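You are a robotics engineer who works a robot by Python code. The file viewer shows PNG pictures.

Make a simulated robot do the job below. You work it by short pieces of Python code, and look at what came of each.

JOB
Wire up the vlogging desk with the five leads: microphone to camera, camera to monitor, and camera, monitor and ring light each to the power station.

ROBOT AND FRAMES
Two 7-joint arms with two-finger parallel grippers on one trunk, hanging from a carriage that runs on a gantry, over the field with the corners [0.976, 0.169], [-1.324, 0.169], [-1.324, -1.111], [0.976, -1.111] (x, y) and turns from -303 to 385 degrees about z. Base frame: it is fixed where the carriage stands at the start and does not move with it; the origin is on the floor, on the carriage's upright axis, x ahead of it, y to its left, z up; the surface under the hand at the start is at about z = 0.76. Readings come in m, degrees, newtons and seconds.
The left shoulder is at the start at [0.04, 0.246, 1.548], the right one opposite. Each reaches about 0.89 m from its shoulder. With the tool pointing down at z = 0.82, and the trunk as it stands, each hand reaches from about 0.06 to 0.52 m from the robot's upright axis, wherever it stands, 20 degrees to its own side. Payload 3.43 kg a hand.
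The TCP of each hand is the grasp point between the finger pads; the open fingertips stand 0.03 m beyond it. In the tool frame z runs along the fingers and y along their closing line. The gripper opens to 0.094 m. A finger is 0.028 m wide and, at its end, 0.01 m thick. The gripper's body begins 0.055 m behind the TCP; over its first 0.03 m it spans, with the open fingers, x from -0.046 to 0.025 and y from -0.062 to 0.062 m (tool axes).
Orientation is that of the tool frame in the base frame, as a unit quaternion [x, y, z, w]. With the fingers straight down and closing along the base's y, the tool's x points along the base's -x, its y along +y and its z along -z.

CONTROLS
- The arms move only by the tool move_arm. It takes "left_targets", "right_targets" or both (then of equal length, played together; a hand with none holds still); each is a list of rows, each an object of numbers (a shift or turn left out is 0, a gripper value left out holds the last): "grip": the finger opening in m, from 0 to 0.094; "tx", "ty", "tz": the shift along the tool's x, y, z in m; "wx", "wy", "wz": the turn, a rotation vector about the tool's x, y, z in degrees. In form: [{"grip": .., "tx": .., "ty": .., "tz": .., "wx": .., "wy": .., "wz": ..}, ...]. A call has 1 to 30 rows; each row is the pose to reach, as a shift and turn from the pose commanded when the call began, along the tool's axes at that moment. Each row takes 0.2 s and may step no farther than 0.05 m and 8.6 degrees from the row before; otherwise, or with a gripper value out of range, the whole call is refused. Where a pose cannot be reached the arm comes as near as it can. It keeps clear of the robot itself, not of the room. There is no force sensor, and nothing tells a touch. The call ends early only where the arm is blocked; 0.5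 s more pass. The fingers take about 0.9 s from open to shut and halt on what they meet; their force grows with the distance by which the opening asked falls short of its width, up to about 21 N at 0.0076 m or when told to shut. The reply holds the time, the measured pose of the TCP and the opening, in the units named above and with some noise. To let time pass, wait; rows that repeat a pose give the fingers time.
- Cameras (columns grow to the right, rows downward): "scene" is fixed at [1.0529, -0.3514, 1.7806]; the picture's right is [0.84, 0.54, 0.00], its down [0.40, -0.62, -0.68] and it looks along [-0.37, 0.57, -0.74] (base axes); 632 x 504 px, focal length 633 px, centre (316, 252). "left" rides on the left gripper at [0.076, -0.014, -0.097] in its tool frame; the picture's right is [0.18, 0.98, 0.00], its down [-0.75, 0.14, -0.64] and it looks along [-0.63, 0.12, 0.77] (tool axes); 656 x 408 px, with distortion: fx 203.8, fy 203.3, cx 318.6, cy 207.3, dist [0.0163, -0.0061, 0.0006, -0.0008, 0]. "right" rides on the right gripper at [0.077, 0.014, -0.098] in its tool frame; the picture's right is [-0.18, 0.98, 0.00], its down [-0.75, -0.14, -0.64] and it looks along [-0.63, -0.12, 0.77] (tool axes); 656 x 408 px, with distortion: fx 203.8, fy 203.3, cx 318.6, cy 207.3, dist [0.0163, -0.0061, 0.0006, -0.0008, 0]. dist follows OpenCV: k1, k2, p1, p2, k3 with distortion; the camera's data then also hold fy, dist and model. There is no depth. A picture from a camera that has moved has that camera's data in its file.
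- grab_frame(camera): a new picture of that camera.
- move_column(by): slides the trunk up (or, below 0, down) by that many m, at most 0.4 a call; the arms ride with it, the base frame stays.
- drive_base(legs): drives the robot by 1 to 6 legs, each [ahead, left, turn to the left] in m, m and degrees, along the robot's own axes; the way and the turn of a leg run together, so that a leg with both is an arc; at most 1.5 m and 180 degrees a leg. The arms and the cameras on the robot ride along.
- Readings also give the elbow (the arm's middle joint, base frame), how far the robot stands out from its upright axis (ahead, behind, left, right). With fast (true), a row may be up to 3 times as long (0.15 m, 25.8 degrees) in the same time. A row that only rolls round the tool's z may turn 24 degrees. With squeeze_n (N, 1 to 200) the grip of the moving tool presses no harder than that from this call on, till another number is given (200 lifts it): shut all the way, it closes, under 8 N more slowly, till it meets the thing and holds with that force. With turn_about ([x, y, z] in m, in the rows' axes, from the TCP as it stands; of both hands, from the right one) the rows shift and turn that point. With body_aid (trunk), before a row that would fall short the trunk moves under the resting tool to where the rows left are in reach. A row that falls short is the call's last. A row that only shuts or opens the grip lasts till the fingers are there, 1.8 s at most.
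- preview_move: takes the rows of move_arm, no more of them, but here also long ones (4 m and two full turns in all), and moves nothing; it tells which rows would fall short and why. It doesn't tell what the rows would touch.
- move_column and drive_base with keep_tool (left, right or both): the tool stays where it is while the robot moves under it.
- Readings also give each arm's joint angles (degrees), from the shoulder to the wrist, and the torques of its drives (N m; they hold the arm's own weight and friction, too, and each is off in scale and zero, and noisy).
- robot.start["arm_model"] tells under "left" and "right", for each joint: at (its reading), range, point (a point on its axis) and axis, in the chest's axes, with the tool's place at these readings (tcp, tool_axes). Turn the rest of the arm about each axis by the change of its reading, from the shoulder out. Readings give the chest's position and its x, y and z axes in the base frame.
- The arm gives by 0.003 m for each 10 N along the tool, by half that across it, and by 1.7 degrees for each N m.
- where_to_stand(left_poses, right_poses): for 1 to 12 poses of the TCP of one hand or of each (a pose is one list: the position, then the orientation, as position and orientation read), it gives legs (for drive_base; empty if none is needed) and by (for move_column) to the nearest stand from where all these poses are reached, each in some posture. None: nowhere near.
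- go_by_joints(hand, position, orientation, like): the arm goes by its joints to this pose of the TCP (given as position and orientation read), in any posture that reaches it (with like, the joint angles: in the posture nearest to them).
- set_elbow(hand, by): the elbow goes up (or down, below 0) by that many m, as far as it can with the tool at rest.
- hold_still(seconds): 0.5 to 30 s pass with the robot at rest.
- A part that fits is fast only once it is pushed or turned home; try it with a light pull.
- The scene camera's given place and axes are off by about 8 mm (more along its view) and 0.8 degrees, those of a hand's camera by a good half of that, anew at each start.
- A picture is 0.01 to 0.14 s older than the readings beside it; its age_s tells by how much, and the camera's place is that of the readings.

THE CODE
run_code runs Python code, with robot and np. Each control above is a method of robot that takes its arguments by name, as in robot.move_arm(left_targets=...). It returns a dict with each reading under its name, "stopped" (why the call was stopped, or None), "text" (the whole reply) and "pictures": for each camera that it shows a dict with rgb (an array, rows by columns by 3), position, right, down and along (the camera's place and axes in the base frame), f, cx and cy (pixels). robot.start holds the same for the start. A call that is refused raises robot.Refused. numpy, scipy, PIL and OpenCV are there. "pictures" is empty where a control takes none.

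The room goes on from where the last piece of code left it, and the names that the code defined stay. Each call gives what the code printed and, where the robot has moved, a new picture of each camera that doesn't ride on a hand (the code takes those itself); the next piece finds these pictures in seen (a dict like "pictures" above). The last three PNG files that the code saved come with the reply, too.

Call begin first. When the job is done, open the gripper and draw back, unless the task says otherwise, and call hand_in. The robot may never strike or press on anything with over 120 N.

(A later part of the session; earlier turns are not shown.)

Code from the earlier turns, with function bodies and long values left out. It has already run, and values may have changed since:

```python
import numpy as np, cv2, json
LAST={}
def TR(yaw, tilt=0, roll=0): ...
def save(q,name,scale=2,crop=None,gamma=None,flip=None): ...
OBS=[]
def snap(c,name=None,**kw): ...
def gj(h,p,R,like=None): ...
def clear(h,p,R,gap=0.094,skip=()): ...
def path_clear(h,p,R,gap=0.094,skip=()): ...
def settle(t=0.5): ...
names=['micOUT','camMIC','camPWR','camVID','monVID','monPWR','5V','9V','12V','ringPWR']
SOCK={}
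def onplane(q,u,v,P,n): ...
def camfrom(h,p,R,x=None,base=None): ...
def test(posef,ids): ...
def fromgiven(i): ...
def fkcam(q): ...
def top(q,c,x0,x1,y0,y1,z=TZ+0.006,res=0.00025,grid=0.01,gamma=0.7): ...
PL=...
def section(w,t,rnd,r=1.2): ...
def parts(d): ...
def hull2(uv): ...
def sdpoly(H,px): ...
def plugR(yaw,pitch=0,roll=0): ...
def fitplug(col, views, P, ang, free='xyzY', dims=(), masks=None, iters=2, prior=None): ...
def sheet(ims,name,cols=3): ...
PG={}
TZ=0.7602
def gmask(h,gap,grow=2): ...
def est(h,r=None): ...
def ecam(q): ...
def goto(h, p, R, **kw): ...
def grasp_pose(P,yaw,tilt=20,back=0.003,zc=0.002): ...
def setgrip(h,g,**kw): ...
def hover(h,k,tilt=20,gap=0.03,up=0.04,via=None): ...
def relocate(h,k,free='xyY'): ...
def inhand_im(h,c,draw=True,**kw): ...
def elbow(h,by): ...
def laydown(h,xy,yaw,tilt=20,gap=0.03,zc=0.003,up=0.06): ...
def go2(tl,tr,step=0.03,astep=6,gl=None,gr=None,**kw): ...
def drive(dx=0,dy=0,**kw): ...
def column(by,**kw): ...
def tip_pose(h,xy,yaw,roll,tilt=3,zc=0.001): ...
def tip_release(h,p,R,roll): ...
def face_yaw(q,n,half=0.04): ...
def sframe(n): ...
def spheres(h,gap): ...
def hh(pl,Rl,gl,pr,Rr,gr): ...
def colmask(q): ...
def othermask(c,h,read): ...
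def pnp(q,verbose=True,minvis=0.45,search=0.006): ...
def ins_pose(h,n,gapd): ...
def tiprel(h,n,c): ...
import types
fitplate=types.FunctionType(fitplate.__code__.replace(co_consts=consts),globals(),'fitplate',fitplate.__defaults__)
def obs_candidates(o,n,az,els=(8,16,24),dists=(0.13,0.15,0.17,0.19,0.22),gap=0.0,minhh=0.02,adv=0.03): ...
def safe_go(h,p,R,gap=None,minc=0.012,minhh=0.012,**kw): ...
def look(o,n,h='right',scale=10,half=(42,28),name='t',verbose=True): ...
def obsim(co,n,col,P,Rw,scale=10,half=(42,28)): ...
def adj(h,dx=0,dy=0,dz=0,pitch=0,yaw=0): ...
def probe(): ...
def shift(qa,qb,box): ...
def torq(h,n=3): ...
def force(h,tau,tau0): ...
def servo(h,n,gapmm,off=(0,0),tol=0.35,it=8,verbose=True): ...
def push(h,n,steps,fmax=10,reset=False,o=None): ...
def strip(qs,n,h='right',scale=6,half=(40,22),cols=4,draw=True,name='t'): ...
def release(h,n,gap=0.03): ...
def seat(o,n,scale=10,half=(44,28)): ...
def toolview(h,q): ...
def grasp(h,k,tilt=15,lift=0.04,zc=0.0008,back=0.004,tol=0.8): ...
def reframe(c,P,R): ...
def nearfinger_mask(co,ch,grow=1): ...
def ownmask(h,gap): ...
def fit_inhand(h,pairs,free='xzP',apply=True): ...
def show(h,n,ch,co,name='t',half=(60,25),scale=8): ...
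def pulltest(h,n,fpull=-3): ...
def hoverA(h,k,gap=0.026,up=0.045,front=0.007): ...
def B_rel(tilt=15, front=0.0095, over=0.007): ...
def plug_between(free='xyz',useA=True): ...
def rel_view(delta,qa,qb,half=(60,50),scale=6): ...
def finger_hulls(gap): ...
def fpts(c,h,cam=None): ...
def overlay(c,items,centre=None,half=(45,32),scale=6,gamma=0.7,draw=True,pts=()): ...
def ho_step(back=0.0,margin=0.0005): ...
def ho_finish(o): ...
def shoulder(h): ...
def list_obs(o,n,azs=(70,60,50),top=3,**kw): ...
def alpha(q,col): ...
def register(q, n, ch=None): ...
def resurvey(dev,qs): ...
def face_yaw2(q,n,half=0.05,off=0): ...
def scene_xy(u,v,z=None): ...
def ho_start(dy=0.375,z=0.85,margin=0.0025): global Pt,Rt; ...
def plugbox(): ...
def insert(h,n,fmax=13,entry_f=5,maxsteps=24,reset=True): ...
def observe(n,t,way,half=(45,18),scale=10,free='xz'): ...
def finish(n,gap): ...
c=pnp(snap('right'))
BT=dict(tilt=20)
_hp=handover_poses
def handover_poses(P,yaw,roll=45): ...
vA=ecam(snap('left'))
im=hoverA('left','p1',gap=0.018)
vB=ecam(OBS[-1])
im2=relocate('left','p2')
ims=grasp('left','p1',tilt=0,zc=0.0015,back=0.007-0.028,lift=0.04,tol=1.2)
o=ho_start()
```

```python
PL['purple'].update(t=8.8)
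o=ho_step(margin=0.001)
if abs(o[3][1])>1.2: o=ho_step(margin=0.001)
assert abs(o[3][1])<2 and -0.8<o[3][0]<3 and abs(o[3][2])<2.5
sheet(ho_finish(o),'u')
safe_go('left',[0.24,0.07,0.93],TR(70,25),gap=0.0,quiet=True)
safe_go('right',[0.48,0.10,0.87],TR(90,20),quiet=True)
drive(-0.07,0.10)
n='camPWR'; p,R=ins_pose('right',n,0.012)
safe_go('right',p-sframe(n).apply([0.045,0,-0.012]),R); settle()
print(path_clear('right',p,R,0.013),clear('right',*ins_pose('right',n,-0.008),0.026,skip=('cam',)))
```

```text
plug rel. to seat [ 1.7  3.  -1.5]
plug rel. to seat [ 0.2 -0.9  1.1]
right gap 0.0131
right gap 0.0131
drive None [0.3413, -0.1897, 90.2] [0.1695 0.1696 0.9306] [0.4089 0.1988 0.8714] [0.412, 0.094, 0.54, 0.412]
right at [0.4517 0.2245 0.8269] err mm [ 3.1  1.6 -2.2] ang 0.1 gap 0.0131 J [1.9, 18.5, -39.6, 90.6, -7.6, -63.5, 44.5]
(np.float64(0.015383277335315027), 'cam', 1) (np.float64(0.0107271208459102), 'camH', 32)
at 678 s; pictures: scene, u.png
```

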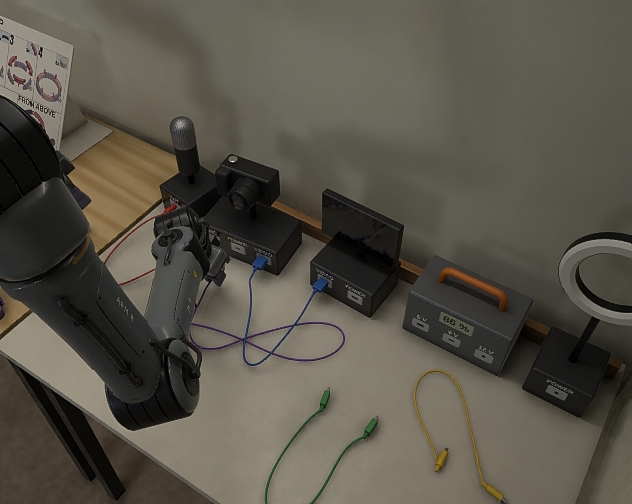

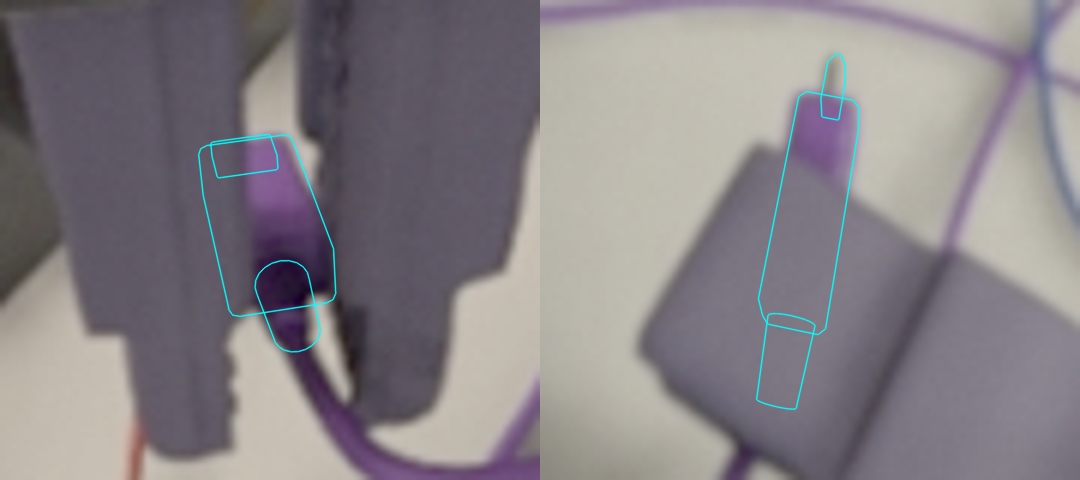

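```python
PL['purple'].update(w=13.1)
goto('right',p,R,step=0.015,quiet=True); settle()
C=list_obs('left',n,top=2,els=(16,24))
```

```text
0 az 70 [  1.484  24.      0.26  -24.4    60.      0.065   0.032] [0.3547 0.1679 0.9261] 0.57
1 az 70 [  1.324  16.      0.26  -24.4    60.      0.072   0.036] [0.3435 0.1626 0.892 ] 0.59
2 az 60 [ 1.215 24.     0.23  65.6   50.     0.02   0.046] [0.3124 0.3215 0.8901] 0.56
3 az 60 [ 1.209 16.     0.26  65.6   60.     0.031  0.077] [0.2795 0.2972 0.892 ] 0.54
4 az 50 [ 1.366 16.     0.23  75.6   60.     0.02   0.045] [0.3049 0.2903 0.8837] 0.55
5 az 50 [ 1.215 24.     0.23  75.6   50.     0.02   0.032] [0.3129 0.2992 0.8901] 0.55
at 680 s; pictures: scene
```

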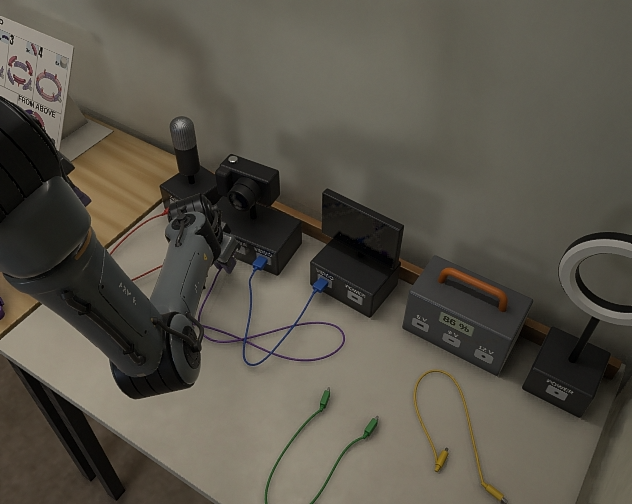

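```python
ch,co=observe(n,C[3],([0.23,0.22,0.92],TR(66,50)),half=(42,18),scale=12)
```

```text
left at [0.2815 0.2966 0.8887] err mm [ 2.  -0.6 -3.3] ang 0.47 gap 0.0 J [8.9, 25.8, -58.2, 88.1, 18.1, -21.5, 30.3]
right pnp {'monPWR': np.float64(1.0)} shift [ 0.45 -0.65  0.07] [-0.   -0.01 -0.05] sd [0.88 0.72 0.55] res 0.0
register shift mm [-0.21  0.26 -0.03] rms/con 0.17 vis 0.93
(array([-12.9927,   0.8524,   1.2485]), array([-0.0963,  0.0724, -0.0707]))
in-hand change mm [ 1.32  0.   -0.  ] deg [0. 0. 0.] e 0.154
(array([-11.6741,   0.8502,   1.2459]), array([-0.0963,  0.0724, -0.0707]))
at 683 s; pictures: scene, t.png
```

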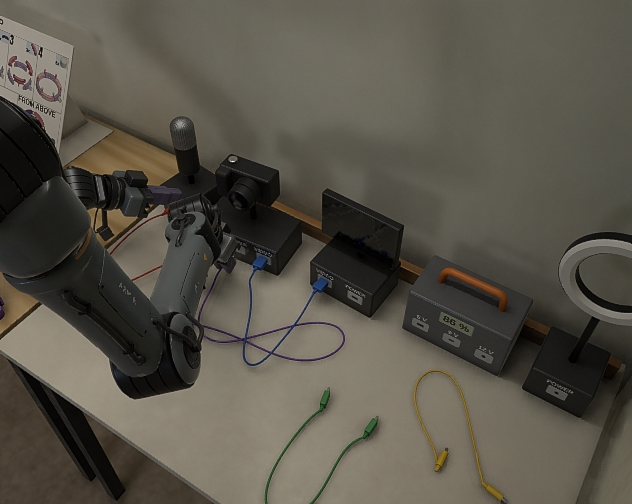

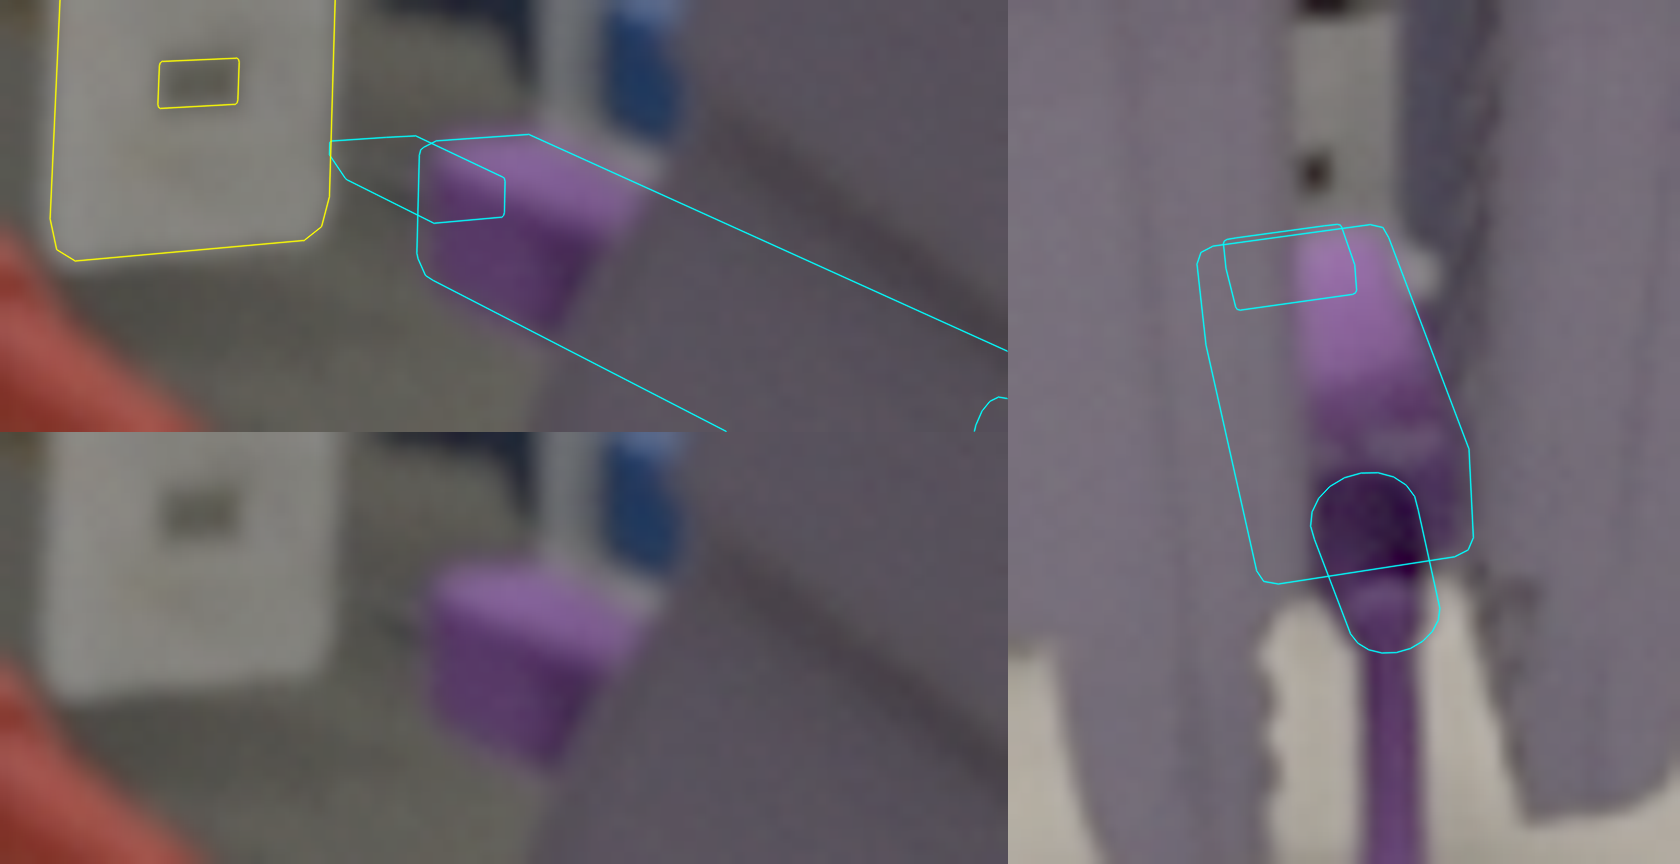

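```python
a=(255*(ch['rgb']/255.)**0.7).astype(np.uint8); m=ch['mask']; a[m]=(a[m]*0.6+np.array([90,0,0])).astype(np.uint8)
save(a[90:270],'t',2.6,flip=True)
for k in names:
    try: d=fitplate(OBS[ch['id']],k,cam=ch,mask=ch['mask'],search=0,minvis=0.15)
    except Exception as e: d=None
    if d: print(k,round(d['vis'],2),np.round((d['P']-SOCK[k])*1000,2),round(d['rms']/d['con'],2),round(d['con']))
```

```text
micOUT 0.4 [ 0.46 -0.06 -0.05] 0.19 51
camMIC 0.58 [ 0.05  0.   -0.08] 0.14 55
monVID 0.33 [-0.1   0.    0.18] 0.2 53
monPWR 1.0 [ 0.   -0.   -0.01] 0.06 68
at 683 s; pictures: t.png
```

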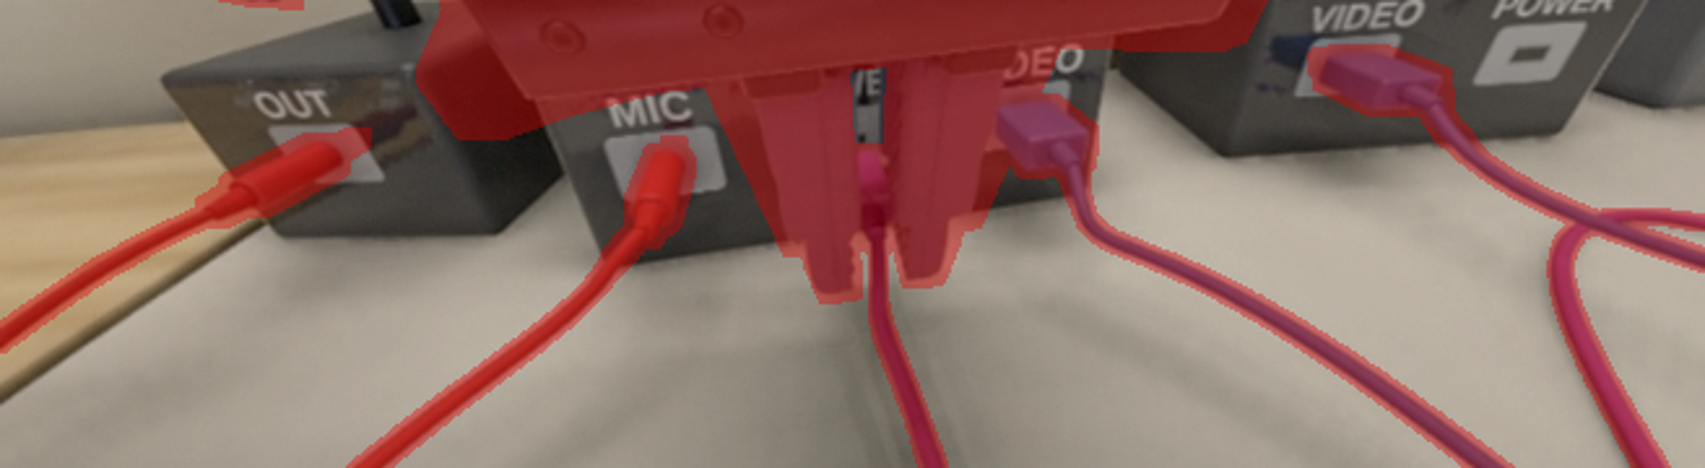

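```python
consts=tuple(0.24 if (isinstance(k,float) and k==0.13) else k for k in pnp.__code__.co_consts)
pnp=types.FunctionType(pnp.__code__.replace(co_consts=consts),globals(),'pnp',(True,0.28,0.006))
names.remove('micOUT')
ch=pnp(OBS[ch['id']]); fit_inhand('right',[(ch,co)],free='xz'); adj('right',dx=-0.3,dz=-0.1,dy=0.15); print(tiprel('right',n,ch))
print(finish(n,0.027))
```

```text
right pnp {'camMIC': np.float64(0.57), 'monVID': np.float64(0.31), 'monPWR': np.float64(1.0)} shift [ 0.42 -0.66  0.11] [-0.01  0.   -0.05] sd [0.25 0.31 0.23] res 0.09
in-hand change mm [ 0.01  0.   -0.03] deg [0. 0. 0.] e 0.153
(array([-11.9773,   1.0413,   1.1521]), array([-0.0992,  0.0685, -0.0635]))
start [-3.09  0.12 -0.25]
cmd [-1.9  0.1 -0.3] cam [-1.9  0.7  0.5] F [-0.2  0.   0.1] 3
cmd [-0.7  0.1 -0.3] cam [-0.6  0.3  0.5] F [-0.5  0.   0.7] 3
cmd [ 0.5  0.1 -0.3] cam [-0.6  0.2  0.5] F [ 0.2  0.  -0.3] 3
cmd [ 1.7  0.1 -0.3] cam [0.5 0.1 0.4] F [ 1.4 -0.5 -0.2] 3
cmd [ 2.9  0.1 -0.3] cam [ 1.6 -0.1  0.4] F [ 2.6 -0.4 -2.1] 3
cmd [4.1 0.1 0.1] cam [ 1.8 -0.   0.3] F [ 3.9  1.  -1.8] 3
cmd [5.3 0.1 0.3] cam [2.4 0.1 0.2] F [ 5.6  0.8 -2.5] 3
cmd [6.5 0.1 0.7] cam [3.1 0.2 0.2] F [ 7.   1.2 -3.1] 3
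cmd [8.  0.1 1.2] cam [3.7 0.  0.3] F [ 8.5  1.2 -3.8] 3
cmd [ 9.5 -0.1  1.7] cam [ 3.8 -0.1  0.3] F [ 9.7  1.6 -1.3] 3
cmd [11.  -0.3  1.9] cam [ 4.1 -0.1  0.3] F [10.2  0.6 -1.2] 3
cmd [12.5 -0.3  1.9] cam [ 6.4 -0.2  0.2] F [ 8.1  1.  -0.5] 3
cmd [14.  -0.3  1.9] cam [ 7.2 -0.2  0.2] F [ 8.7  1.7 -0.8] 3
cmd [15.5 -0.6  1.9] cam [ 7.3 -0.2  0.2] F [12.3  1.3 -2.3] 3
home at 7.3 of 7
pull cmd [12.5 -0.7  1.3] cam [ 7.3 -0.2  0.2] F [ 7.   0.4 -1.3]
pull cmd [ 9.5 -0.8  0.6] cam [ 7.2 -0.2  0.4] F [ 2.7 -0.4  1.7]
pull cmd [ 7.3 -0.7 -0.3] cam [ 7.3 -0.2  0.3] F [-2.  -0.8  3.6]
pull cmd [ 6.3 -0.6 -1. ] cam [ 7.3 -0.2  0.3] F [-4.3 -1.1  1.9]
held True
left pnp {'camMIC': np.float64(0.47), 'camPWR': np.float64(0.38)} shift [-1.    0.16  0.92] [ 0.01 -0.06 -0.03] sd [0.65 0.65 0.38] res 0.16
right pnp {'camMIC': np.float64(0.44), 'monPWR': np.float64(1.0)} shift [-0.36 -0.74  0.14] [-0.01  0.03 -0.04] sd [0.36 0.37 0.32] res 0.03
True
at 717 s; pictures: scene, t.png
```

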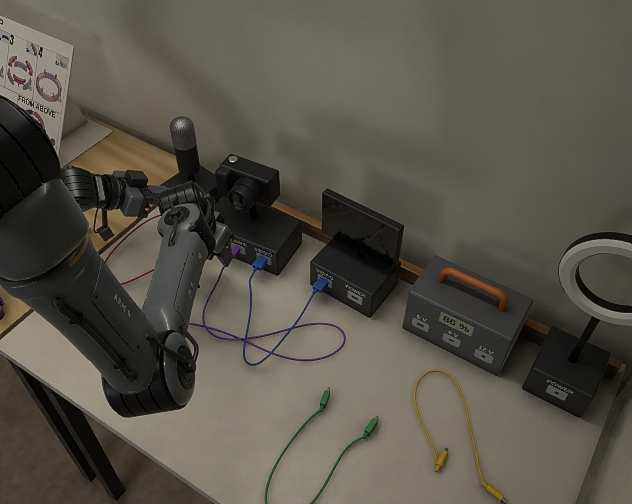

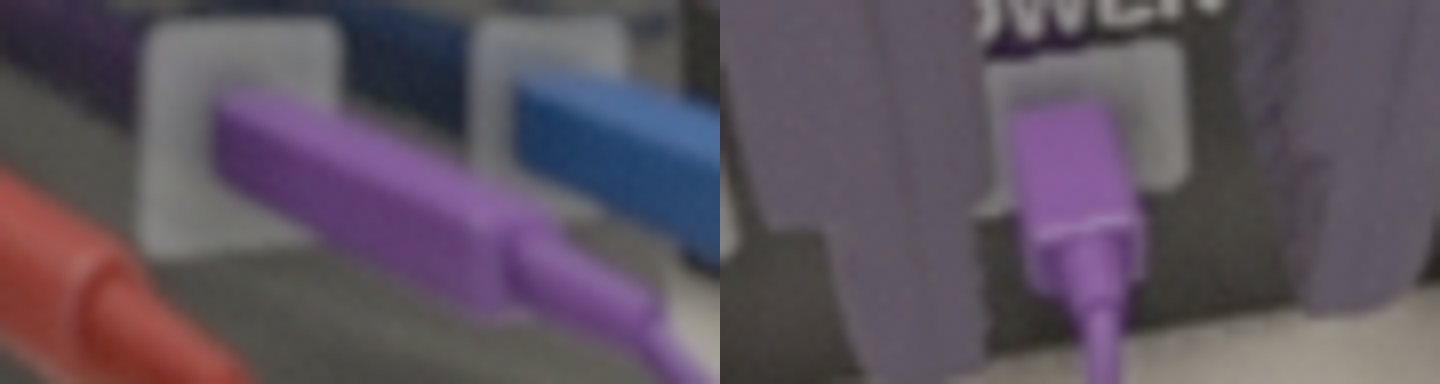

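```python
safe_go('left',[0.2,0.15,0.95],TR(80,30))
safe_go('right',[0.52,0.10,0.99],TR(90,0),gap=0.0); settle()
c=ecam(snap('right')); save(top(c,c,0.25,0.9,0.0,0.34,z=TZ+0.003,res=0.0005,grid=0.05),'t',1)
```

```text
left at [0.1998 0.1478 0.9495] err mm [-0.2 -2.2 -0.5] ang 0.05 gap 0.0 J [-7.7, 39.1, -47.3, 124.3, 9.4, -68.2, 40.2]
right at [0.5188 0.103  0.9894] err mm [-1.2  3.  -0.6] ang 0.27 gap 0.0002 J [70.3, 43.3, -104.4, 125.5, -74.8, -27.9, 170.3]
at 724 s; pictures: scene, t.png
```

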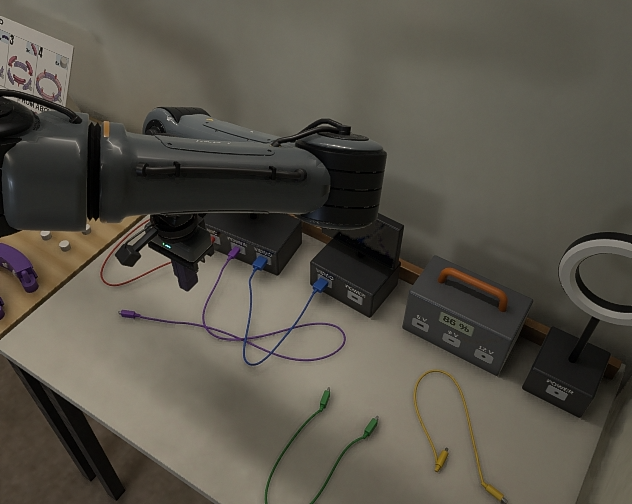

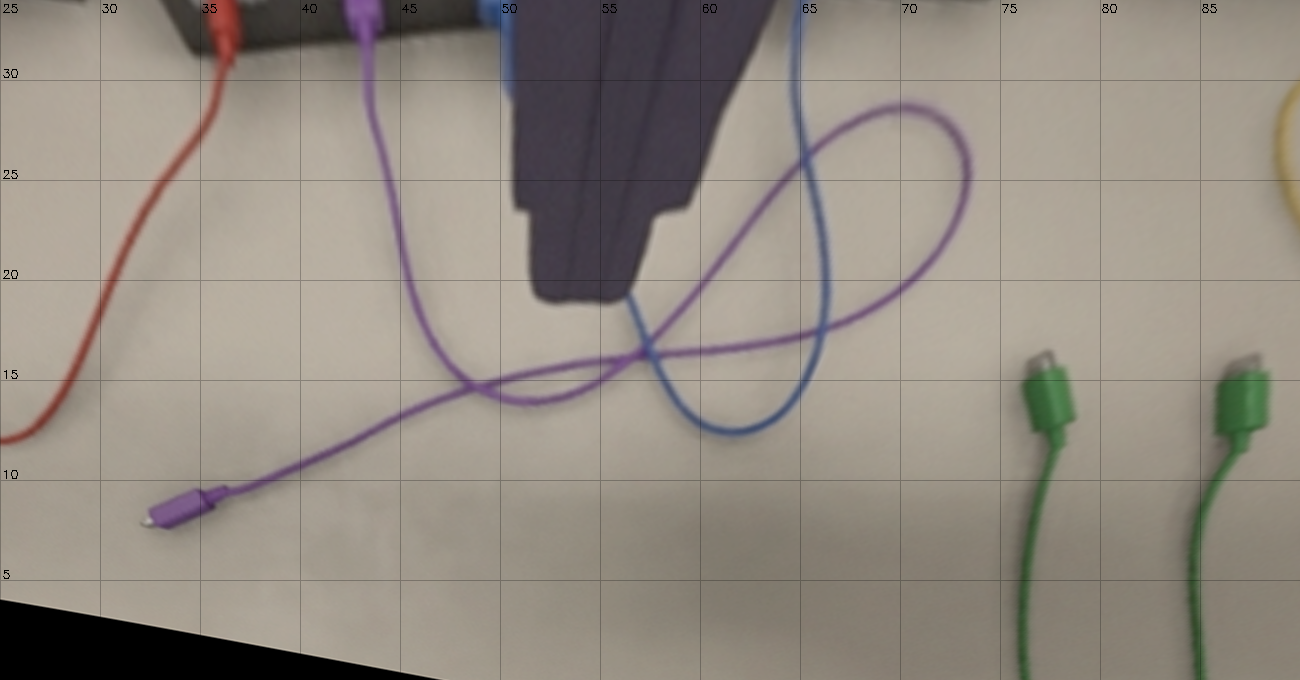

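```python
drive(0.05,-0.15)
r=gj('right',[0.68,0.0,0.96],TR(90,20),[-15,15,-10,110,-10,-70,25])
safe_go('left',[0.29,0.06,0.87],TR(150,5),gap=0.024,quiet=True)
im=hoverA('left','p2',gap=0.024)
ims=grasp('left','p2',tilt=0,zc=0.0015,back=0.007-0.028,lift=0.025,tol=1.2); sheet(ims,'u')
assert LAST['left_finger_gap']>0.006
safe_go('left',[0.36,-0.02,0.815],TR(210,0),quiet=True,step=0.02)
safe_go('left',[0.45,-0.075,0.815],TR(215,0),step=0.02)
```

```text
drive None [0.3917, -0.3493, 89.9] [ 0.2486 -0.0078  0.9495] [ 0.5707 -0.0516  0.9883] [0.389, 0.094, 0.522, 0.529]
Traceback (most recent call last):
  File "code97", line 3, in <module>
    r=gj('right',[0.68,0.0,0.96],TR(90,20),[-15,15,-10,110,-10,-70,25])
  File "code11", line 5, in gj
    r=upd(robot.go_by_joints(hand=h,position=[float(x) for x in p],orientation=[float(x) for x in R.as_quat()],**kw))
          ~~~~~~~~~~~~~~~~~~^^^^^^^^^^^^^^^^^^^^^^^^^^^^^^^^^^^^^^^^^^^^^^^^^^^^^^^^^^^^^^^^^^^^^^^^^^^^^^^^^^^^^^^^
Refused: it found no way there; nothing moved
at 726 s; pictures: scene
```

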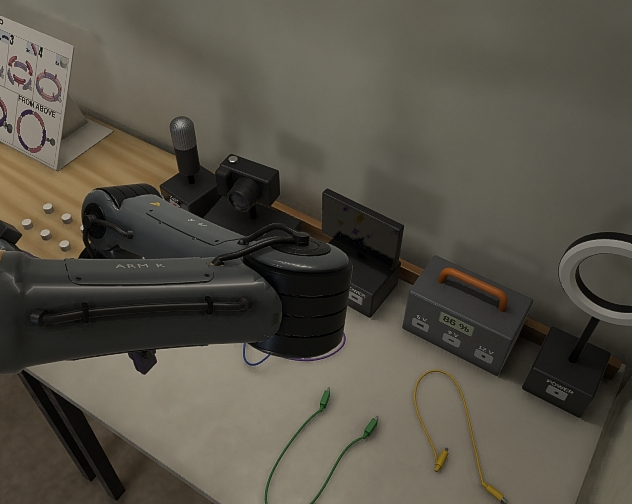

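```python
safe_go('right',[0.66,0.02,0.93],TR(90,25))
print(LAST['right_elbow']); elbow('right',-0.25)
```

```text
right at [0.6564 0.0198 0.9308] err mm [-3.6 -0.2  0.8] ang 0.27 gap 0.0002 J [61.7, 61.3, -112.9, 119.0, -25.7, -50.0, 121.3]
[0.9214, -0.1472, 1.3288]
right elbow [0.7797, -0.3909, 1.129] [-21.9, 25.1, -5.0, 118.7, -31.6, -64.8, 51.2] [0.39, 0.112, 0.523, 0.46] None
at 731 s; pictures: scene
```

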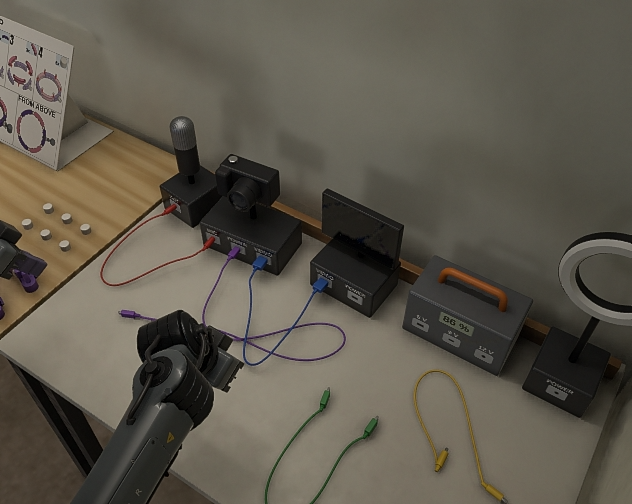

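```python
safe_go('right',[0.74,0.03,0.93],TR(90,25),quiet=True)
safe_go('left',[0.29,0.06,0.87],TR(150,5),gap=0.024)
im=hoverA('left','p2',gap=0.024)
ims=grasp('left','p2',tilt=0,zc=0.0015,back=0.007-0.028,lift=0.025,tol=1.2); sheet(ims,'u')
assert LAST['left_finger_gap']>0.006
safe_go('left',[0.36,-0.02,0.815],TR(210,0),quiet=True,step=0.02)
safe_go('left',[0.45,-0.075,0.815],TR(215,0),step=0.02)
```

```text
left at [0.2918 0.0631 0.8699] err mm [ 1.8  3.1 -0.1] ang 0.16 gap 0.024 J [3.6, 3.6, -34.9, 88.8, 30.6, -89.9, 64.2]
p2 [0.332  0.0802 0.7666] [203.5   0.   90. ] moved [-0.2  0.6  0. ] e 0.14 J [5.6, -7.5, -26.8, 75.8, 33.7, -82.8, 106.5]
no plates
grasp err (along, side, up) [0.3 0.2 0.3] plates 0
gap 0.009 0.009 plug in tool [ 7.4  0.  25.3]
left at [ 0.4513 -0.0708  0.8142] err mm [ 1.3  4.2 -0.8] ang 0.23 gap 0.0089 J [-4.2, -8.6, -51.8, 77.1, 45.6, -77.7, 131.6]
at 748 s; pictures: scene, u.png
```

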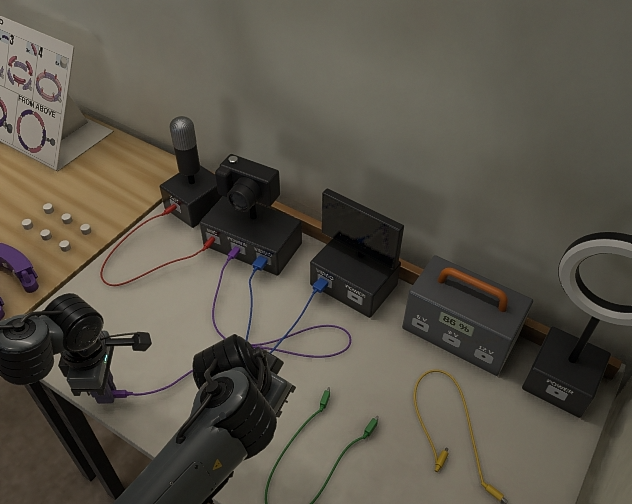

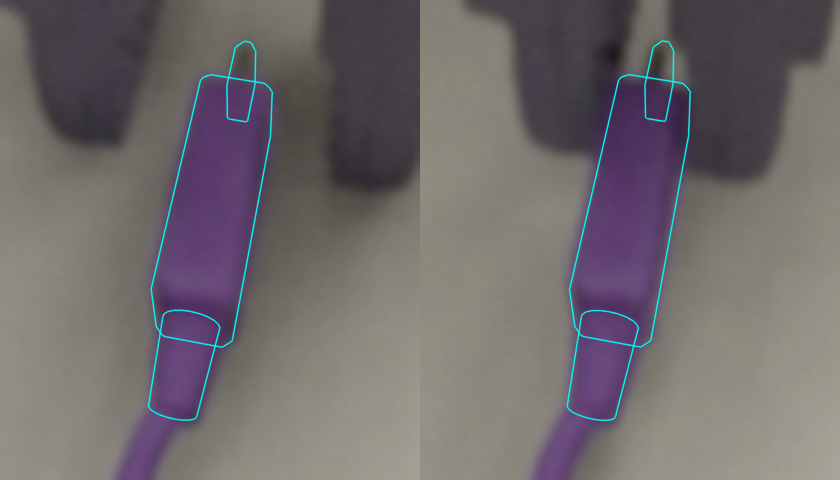

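```python
drive(0.17,-0.02)
safe_go('right',[0.80,0.10,0.95],TR(135,15),quiet=True); settle()
c=ecam(snap('right','right',gamma=0.8,scale=1.5)); print(LAST['stands out'])
```

```text
drive None [0.5579, -0.3647, 90.2] [ 0.6206 -0.0911  0.8161] [0.9108 0.0069 0.9312] [0.397, 0.102, 0.312, 0.472]
[0.506, 0.094, 0.312, 0.5]
at 753 s; pictures: scene, right.png
```

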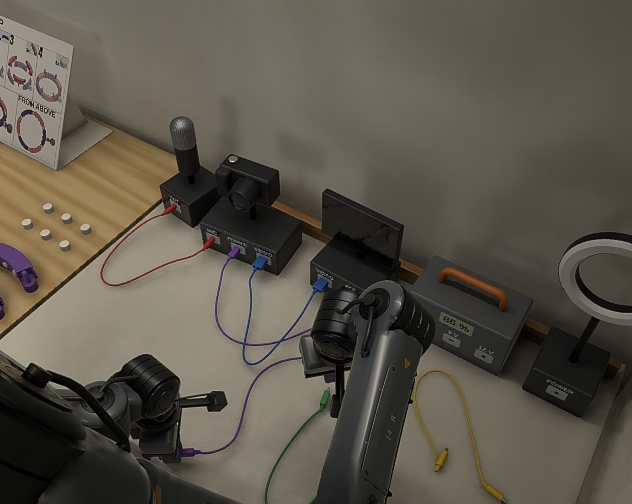

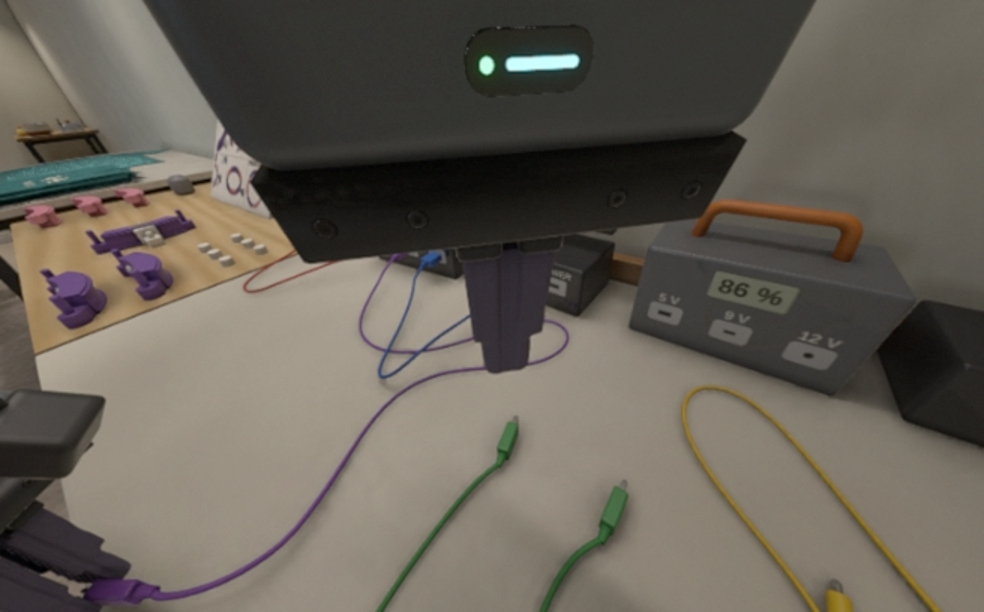

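```python
safe_go('right',[0.80,0.02,0.93],TR(90,20),quiet=True)
safe_go('left',[0.58,-0.04,0.87],TR(160,0),quiet=True)
safe_go('left',[0.55,0.0,0.88],TR(110,0,-10),quiet=True)
o=ho_start(); sheet(o[4],'t')
```

```text
left at [0.5502 0.0176 0.8683] err mm [ 0.7 -1.   0.4] ang 0.56 gap 0.009 J [8.1, 11.6, -22.7, 77.5, -66.8, -28.6, 85.9]
right at [ 0.6041 -0.0334  0.8857] err mm [1.8 0.3 0.8] ang 0.28 gap 0.0271 J [-13.1, 24.4, -27.5, 103.2, -35.0, -25.0, 78.8]
plug rel. to seat [  7.8   0.3 -10.3]
at 769 s; pictures: scene, t.png
```

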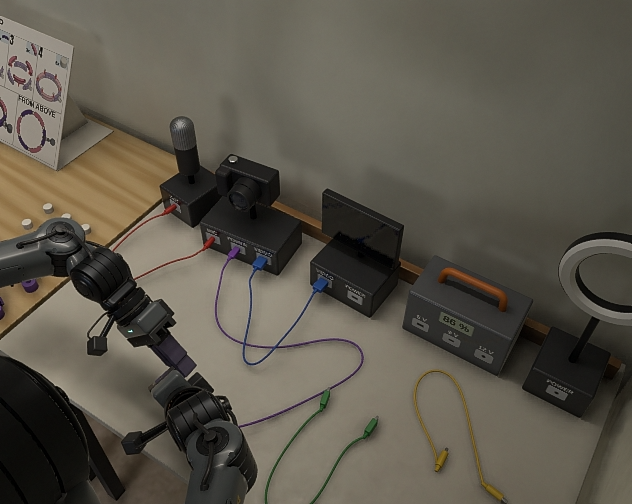

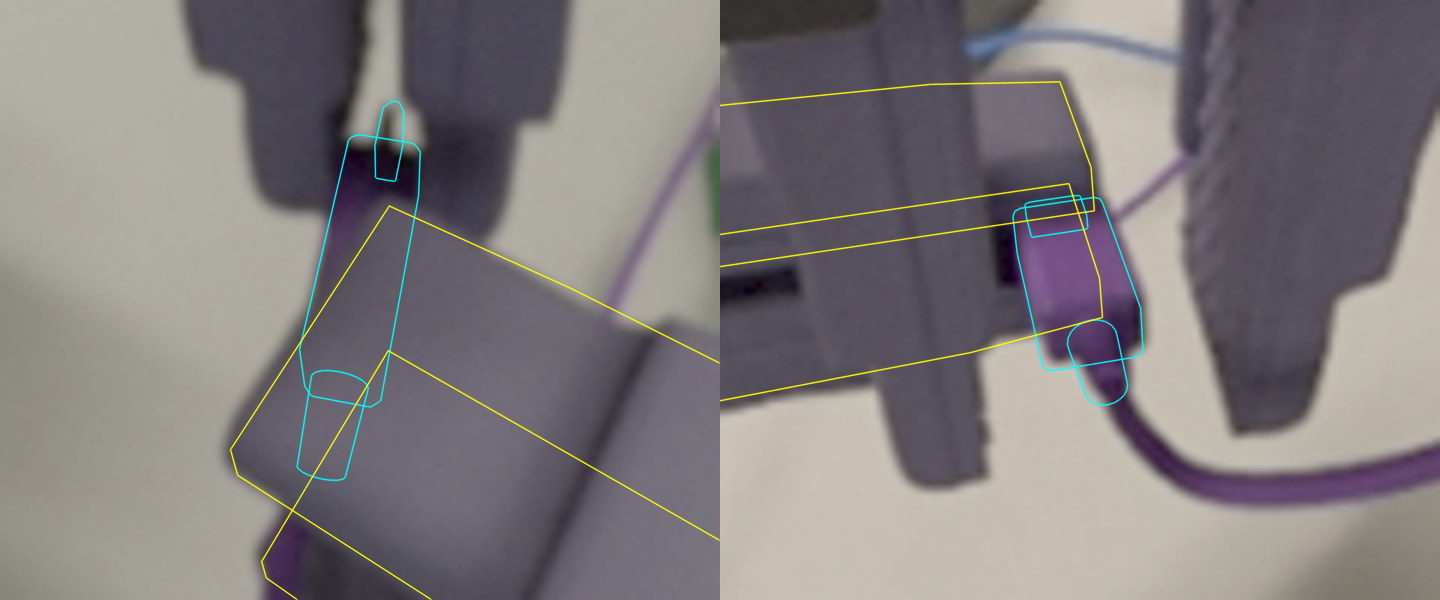

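```python
def ho_complete():
    o=ho_step(margin=0.001)
    for i in range(2):
        if abs(o[3][1])>1.2 or not -0.5<o[3][0]<2.5 or abs(o[3][2])>2: o=ho_step(margin=0.001)
    assert abs(o[3][1])<2 and -0.8<o[3][0]<3 and abs(o[3][2])<2.5
    sheet(ho_finish(o),'u')
ho_complete()
safe_go('left',[0.40,0.02,0.93],TR(70,25),gap=0.0,quiet=True)
safe_go('right',[0.64,0.03,0.92],TR(90,20))
column(0.11)
drive(0.06,0.17)
safe_go('right',[0.80,0.24,1.03],TR(90,20)); print(LAST['stands out'])
```

```text
plug rel. to seat [ 0.4 -1.1  0.2]
right gap 0.0129
right gap 0.0129
right at [0.6388 0.0298 0.9196] err mm [-1.2 -0.2 -0.4] ang 0.4 gap 0.0129 J [5.5, 20.7, -42.1, 105.9, -28.3, -79.9, 73.7]
column None [0.5586, -0.3644, 1.5356] [0.3992 0.0178 1.0381] [0.6388 0.029  1.0296]
drive None [0.6165, -0.1974, 90.1] [0.4578 0.1866 1.0385] [0.6955 0.1989 1.0301] [0.418, 0.094, 0.521, 0.422]
right at [0.8006 0.2419 1.03  ] err mm [0.6 1.9 0. ] ang 0.29 gap 0.0129 J [-0.9, 19.4, -18.3, 104.5, -41.4, -74.1, 65.1]
[0.46, 0.094, 0.521, 0.423]
at 787 s; pictures: scene, u.png
```

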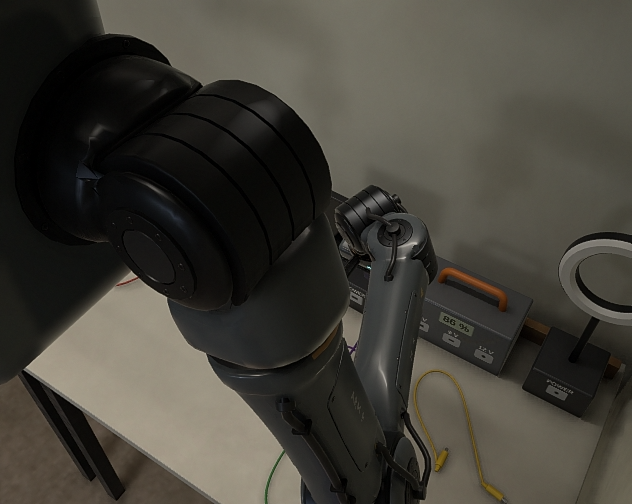

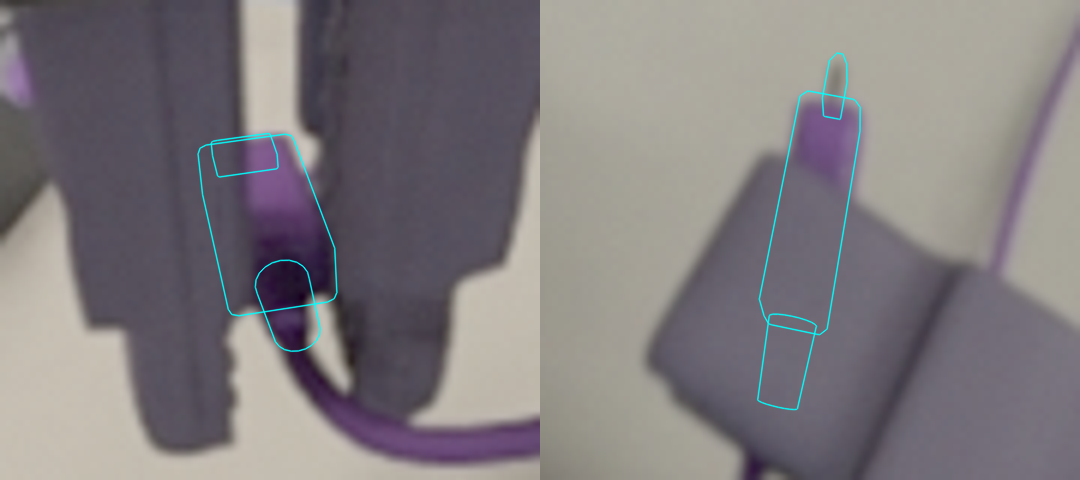

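```python
safe_go('right',[0.86,0.27,1.02],TR(90,20),quiet=True)
column(-0.11)
n='9V'; p,R=ins_pose('right',n,0.012)
safe_go('right',p-sframe(n).apply([0.015,0,-0.02]),R); goto('right',p,R,step=0.015,quiet=True); settle(); print(LAST['stands out'])
safe_go('left',[0.60,0.14,0.94],TR(40,20)); settle(); snap('left','left',gamma=0.8,scale=1.5)
C=list_obs('left',n,top=2,els=(8,16,24))
```

```text
column None [0.6188, -0.1955, 1.4265] [0.4576 0.1849 0.9279] [0.8612 0.2697 0.9103]
right at [0.9088 0.2857 0.8378] err mm [-1.6  0.1 -0.4] ang 0.15 gap 0.0129 J [4.4, 26.8, -17.6, 83.3, -34.1, -53.9, 54.6]
[0.518, 0.094, 0.521, 0.457]
left at [0.602  0.1422 0.9392] err mm [ 2.   2.2 -0.8] ang 0.18 gap 0.0 J [10.5, 18.7, -43.2, 108.0, -69.5, -66.4, 68.2]
0 az 50 [ 1.209 16.     0.26  70.05  60.     0.025  0.062] [0.7519 0.3182 0.8921] 0.63
1 az 50 [ 1.096 24.     0.26  50.05  60.     0.028  0.022] [0.8046 0.3069 0.9262] 0.62
at 795 s; pictures: scene, left.png
```

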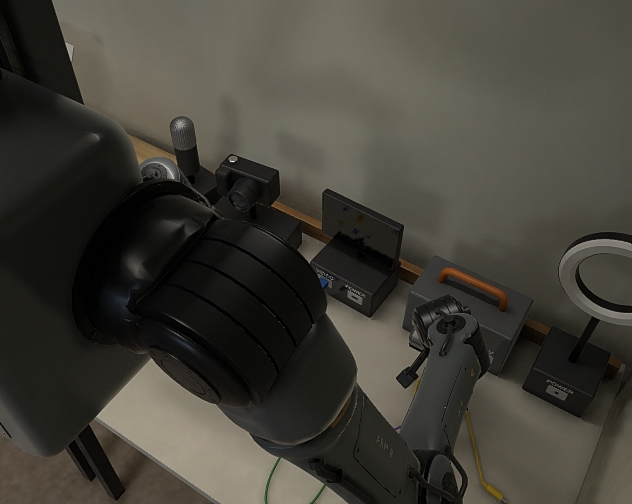

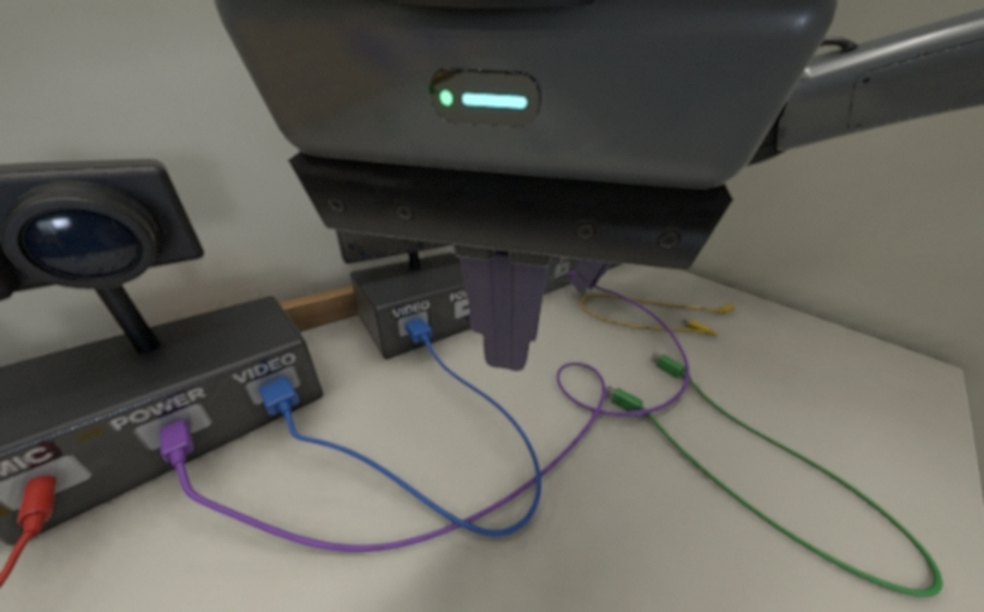

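```python
ch,co=observe(n,C[0],([0.70,0.23,0.93],TR(65,50)),half=(42,18),scale=12)
```

```text
left at [0.7512 0.3194 0.8927] err mm [-0.7  1.2  0.6] ang 0.46 gap 0.0 J [30.8, -1.6, -88.3, 58.6, 32.1, -35.7, 49.0]
right pnp {'monPWR': np.float64(1.0), '5V': np.float64(1.0), '12V': np.float64(0.41), 'ringPWR': np.float64(1.0)} shift [-0.07  0.38 -1.11] [-0.02 -0.04 -0.12] sd [0.07 0.05 0.1 ] res 0.43
register shift mm [-0.27  0.41  0.25] rms/con 0.2 vis 0.92
(array([-12.2112,  -1.0605,  -1.2555]), array([-0.2594, -0.2649, -0.2389]))
in-hand change mm [ 1.16  0.   -0.01] deg [0. 0. 0.] e 0.147
(array([-11.0529,  -1.0658,  -1.2707]), array([-0.2594, -0.2649, -0.2389]))
at 799 s; pictures: scene, t.png
```

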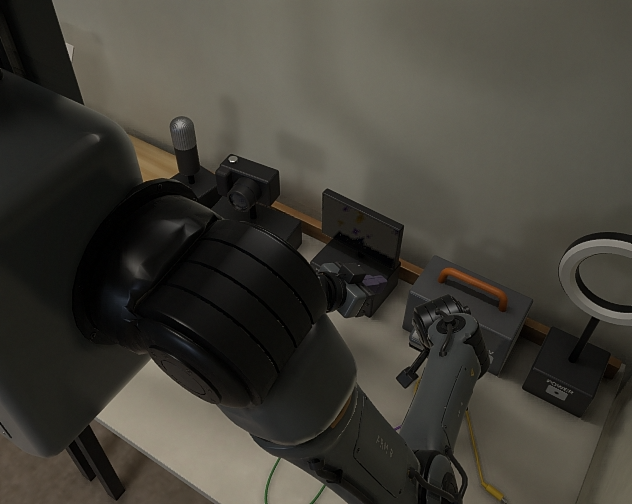

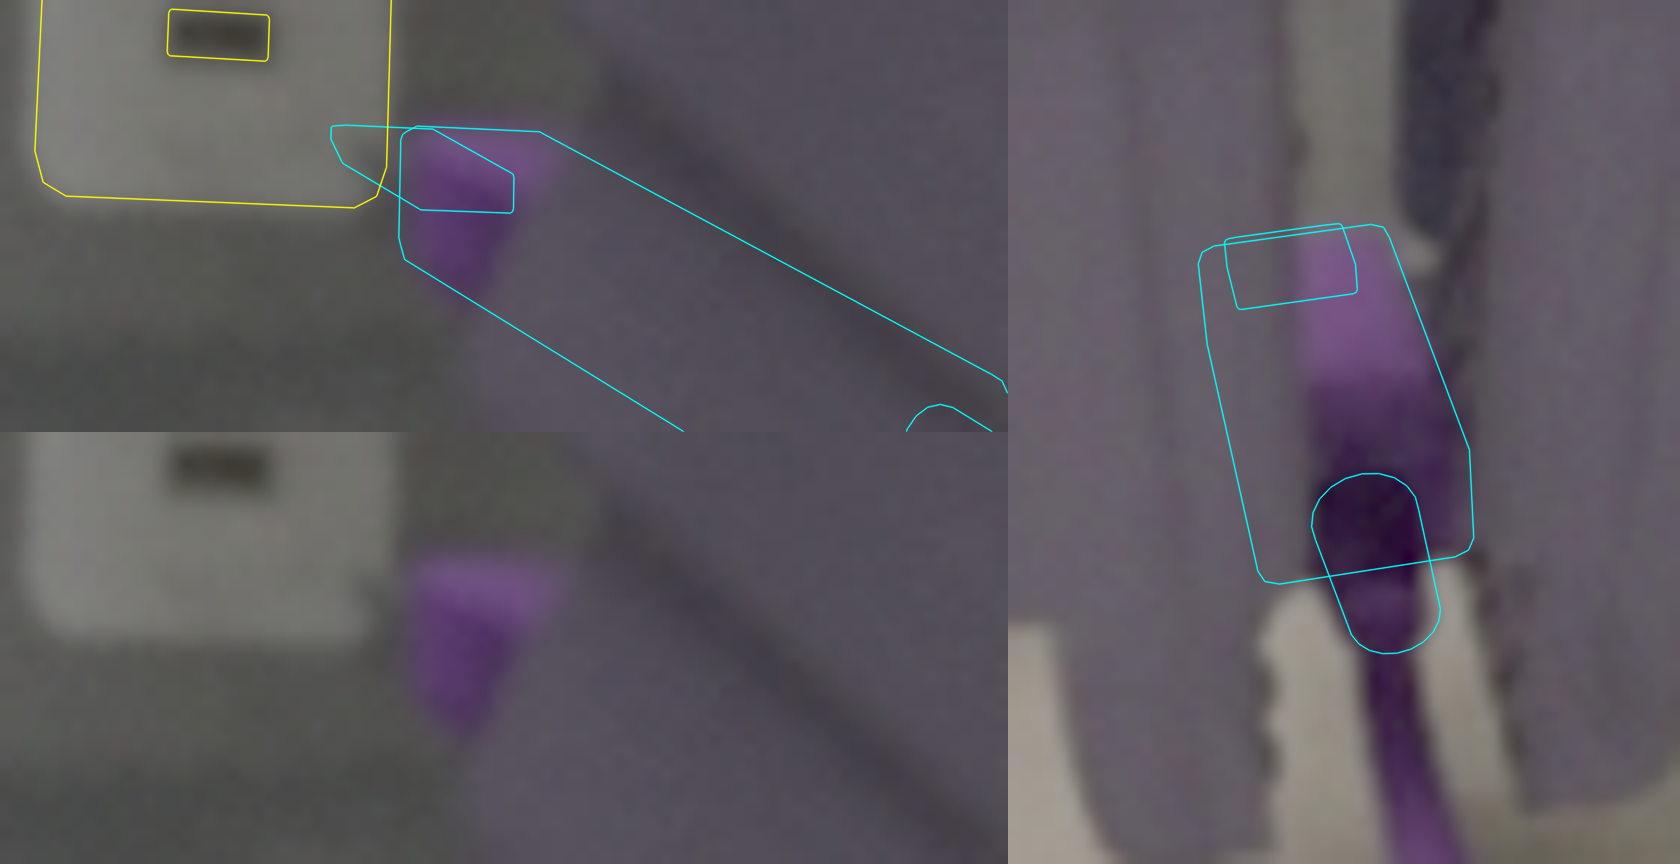

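```python
adj('right',dx=-0.3,dz=-0.1,dy=0.15)
print(finish(n,0.027))
```

```text
start [-3.09  0.22 -0.11]
cmd [-1.9  0.2 -0.1] cam [-1.6  0.5  0.3] F [-0.4 -0.   0.8] 4
cmd [-0.7  0.2 -0.1] cam [-0.3  0.3  0.2] F [-0.4  0.1  0.5] 4
cmd [ 0.5  0.2 -0.1] cam [ 0.3  0.8 -0.1] F [0.2 0.3 0.9] 4
cmd [ 1.7  0.2 -0.1] cam [ 0.2  0.3 -0. ] F [ 0.7 -0.3  2.1] 4
cmd [ 2.9  0.2 -0.4] cam [ 1.6  0.  -0.1] F [1.7 1.1 0.3] 4
cmd [ 4.1  0.2 -0.4] cam [ 2.3  0.2 -0.1] F [ 3.2  0.8 -0.7] 4
cmd [ 5.3  0.2 -0.4] cam [ 2.8  0.3 -0.1] F [ 5.5  1.5 -1.7] 4
cmd [ 6.8 -0.  -0.2] cam [ 2.9  0.4 -0.1] F [ 6.4  0.8 -0.2] 4
cmd [ 8.3 -0.  -0.2] cam [ 4.2  0.1 -0.2] F [ 9.5  1.1 -1.6] 4
cmd [ 9.8 -0.   0.1] cam [ 4.7 -0.  -0.2] F [10.3  1.2 -2.4] 4
cmd [11.3 -0.2  0.4] cam [ 7.6 -0.1 -0.3] F [ 7.8  0.7 -1.3] 4
cmd [12.8 -0.2  0.6] cam [ 7.9 -0.1 -0.3] F [10.8  0.8 -4.2] 4
home at 7.9 of 7
pull cmd [ 9.8 -0.3  0.2] cam [ 7.9 -0.1 -0.3] F [ 5.1 -0.1  0.1]
pull cmd [ 6.8 -0.3 -0.7] cam [ 7.9 -0.1 -0.2] F [-0.2 -0.1  0.4]
pull cmd [ 5.8 -0.3 -1.1] cam [ 7.9 -0.1 -0.2] F [-3.7 -0.4  0.3]
held True
left pnp {'monVID': np.float64(0.4), 'monPWR': np.float64(1.0), '5V': np.float64(1.0), '9V': np.float64(0.47), '12V': np.float64(0.71), 'ringPWR': np.float64(0.74)} shift [0.13 1.38 0.09] [ 0.02 -0.01 -0.  ] sd [0.06 0.2  0.07] res 0.47
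right pnp {'monPWR': np.float64(1.0), '5V': np.float64(0.92), '9V': np.float64(0.3), 'ringPWR': np.float64(1.0)} shift [ 0.06  0.41 -0.18] [-0.   -0.03 -0.12] sd [0.1  0.13 0.13] res 0.45
True
at 831 s; pictures: scene, t.png
```

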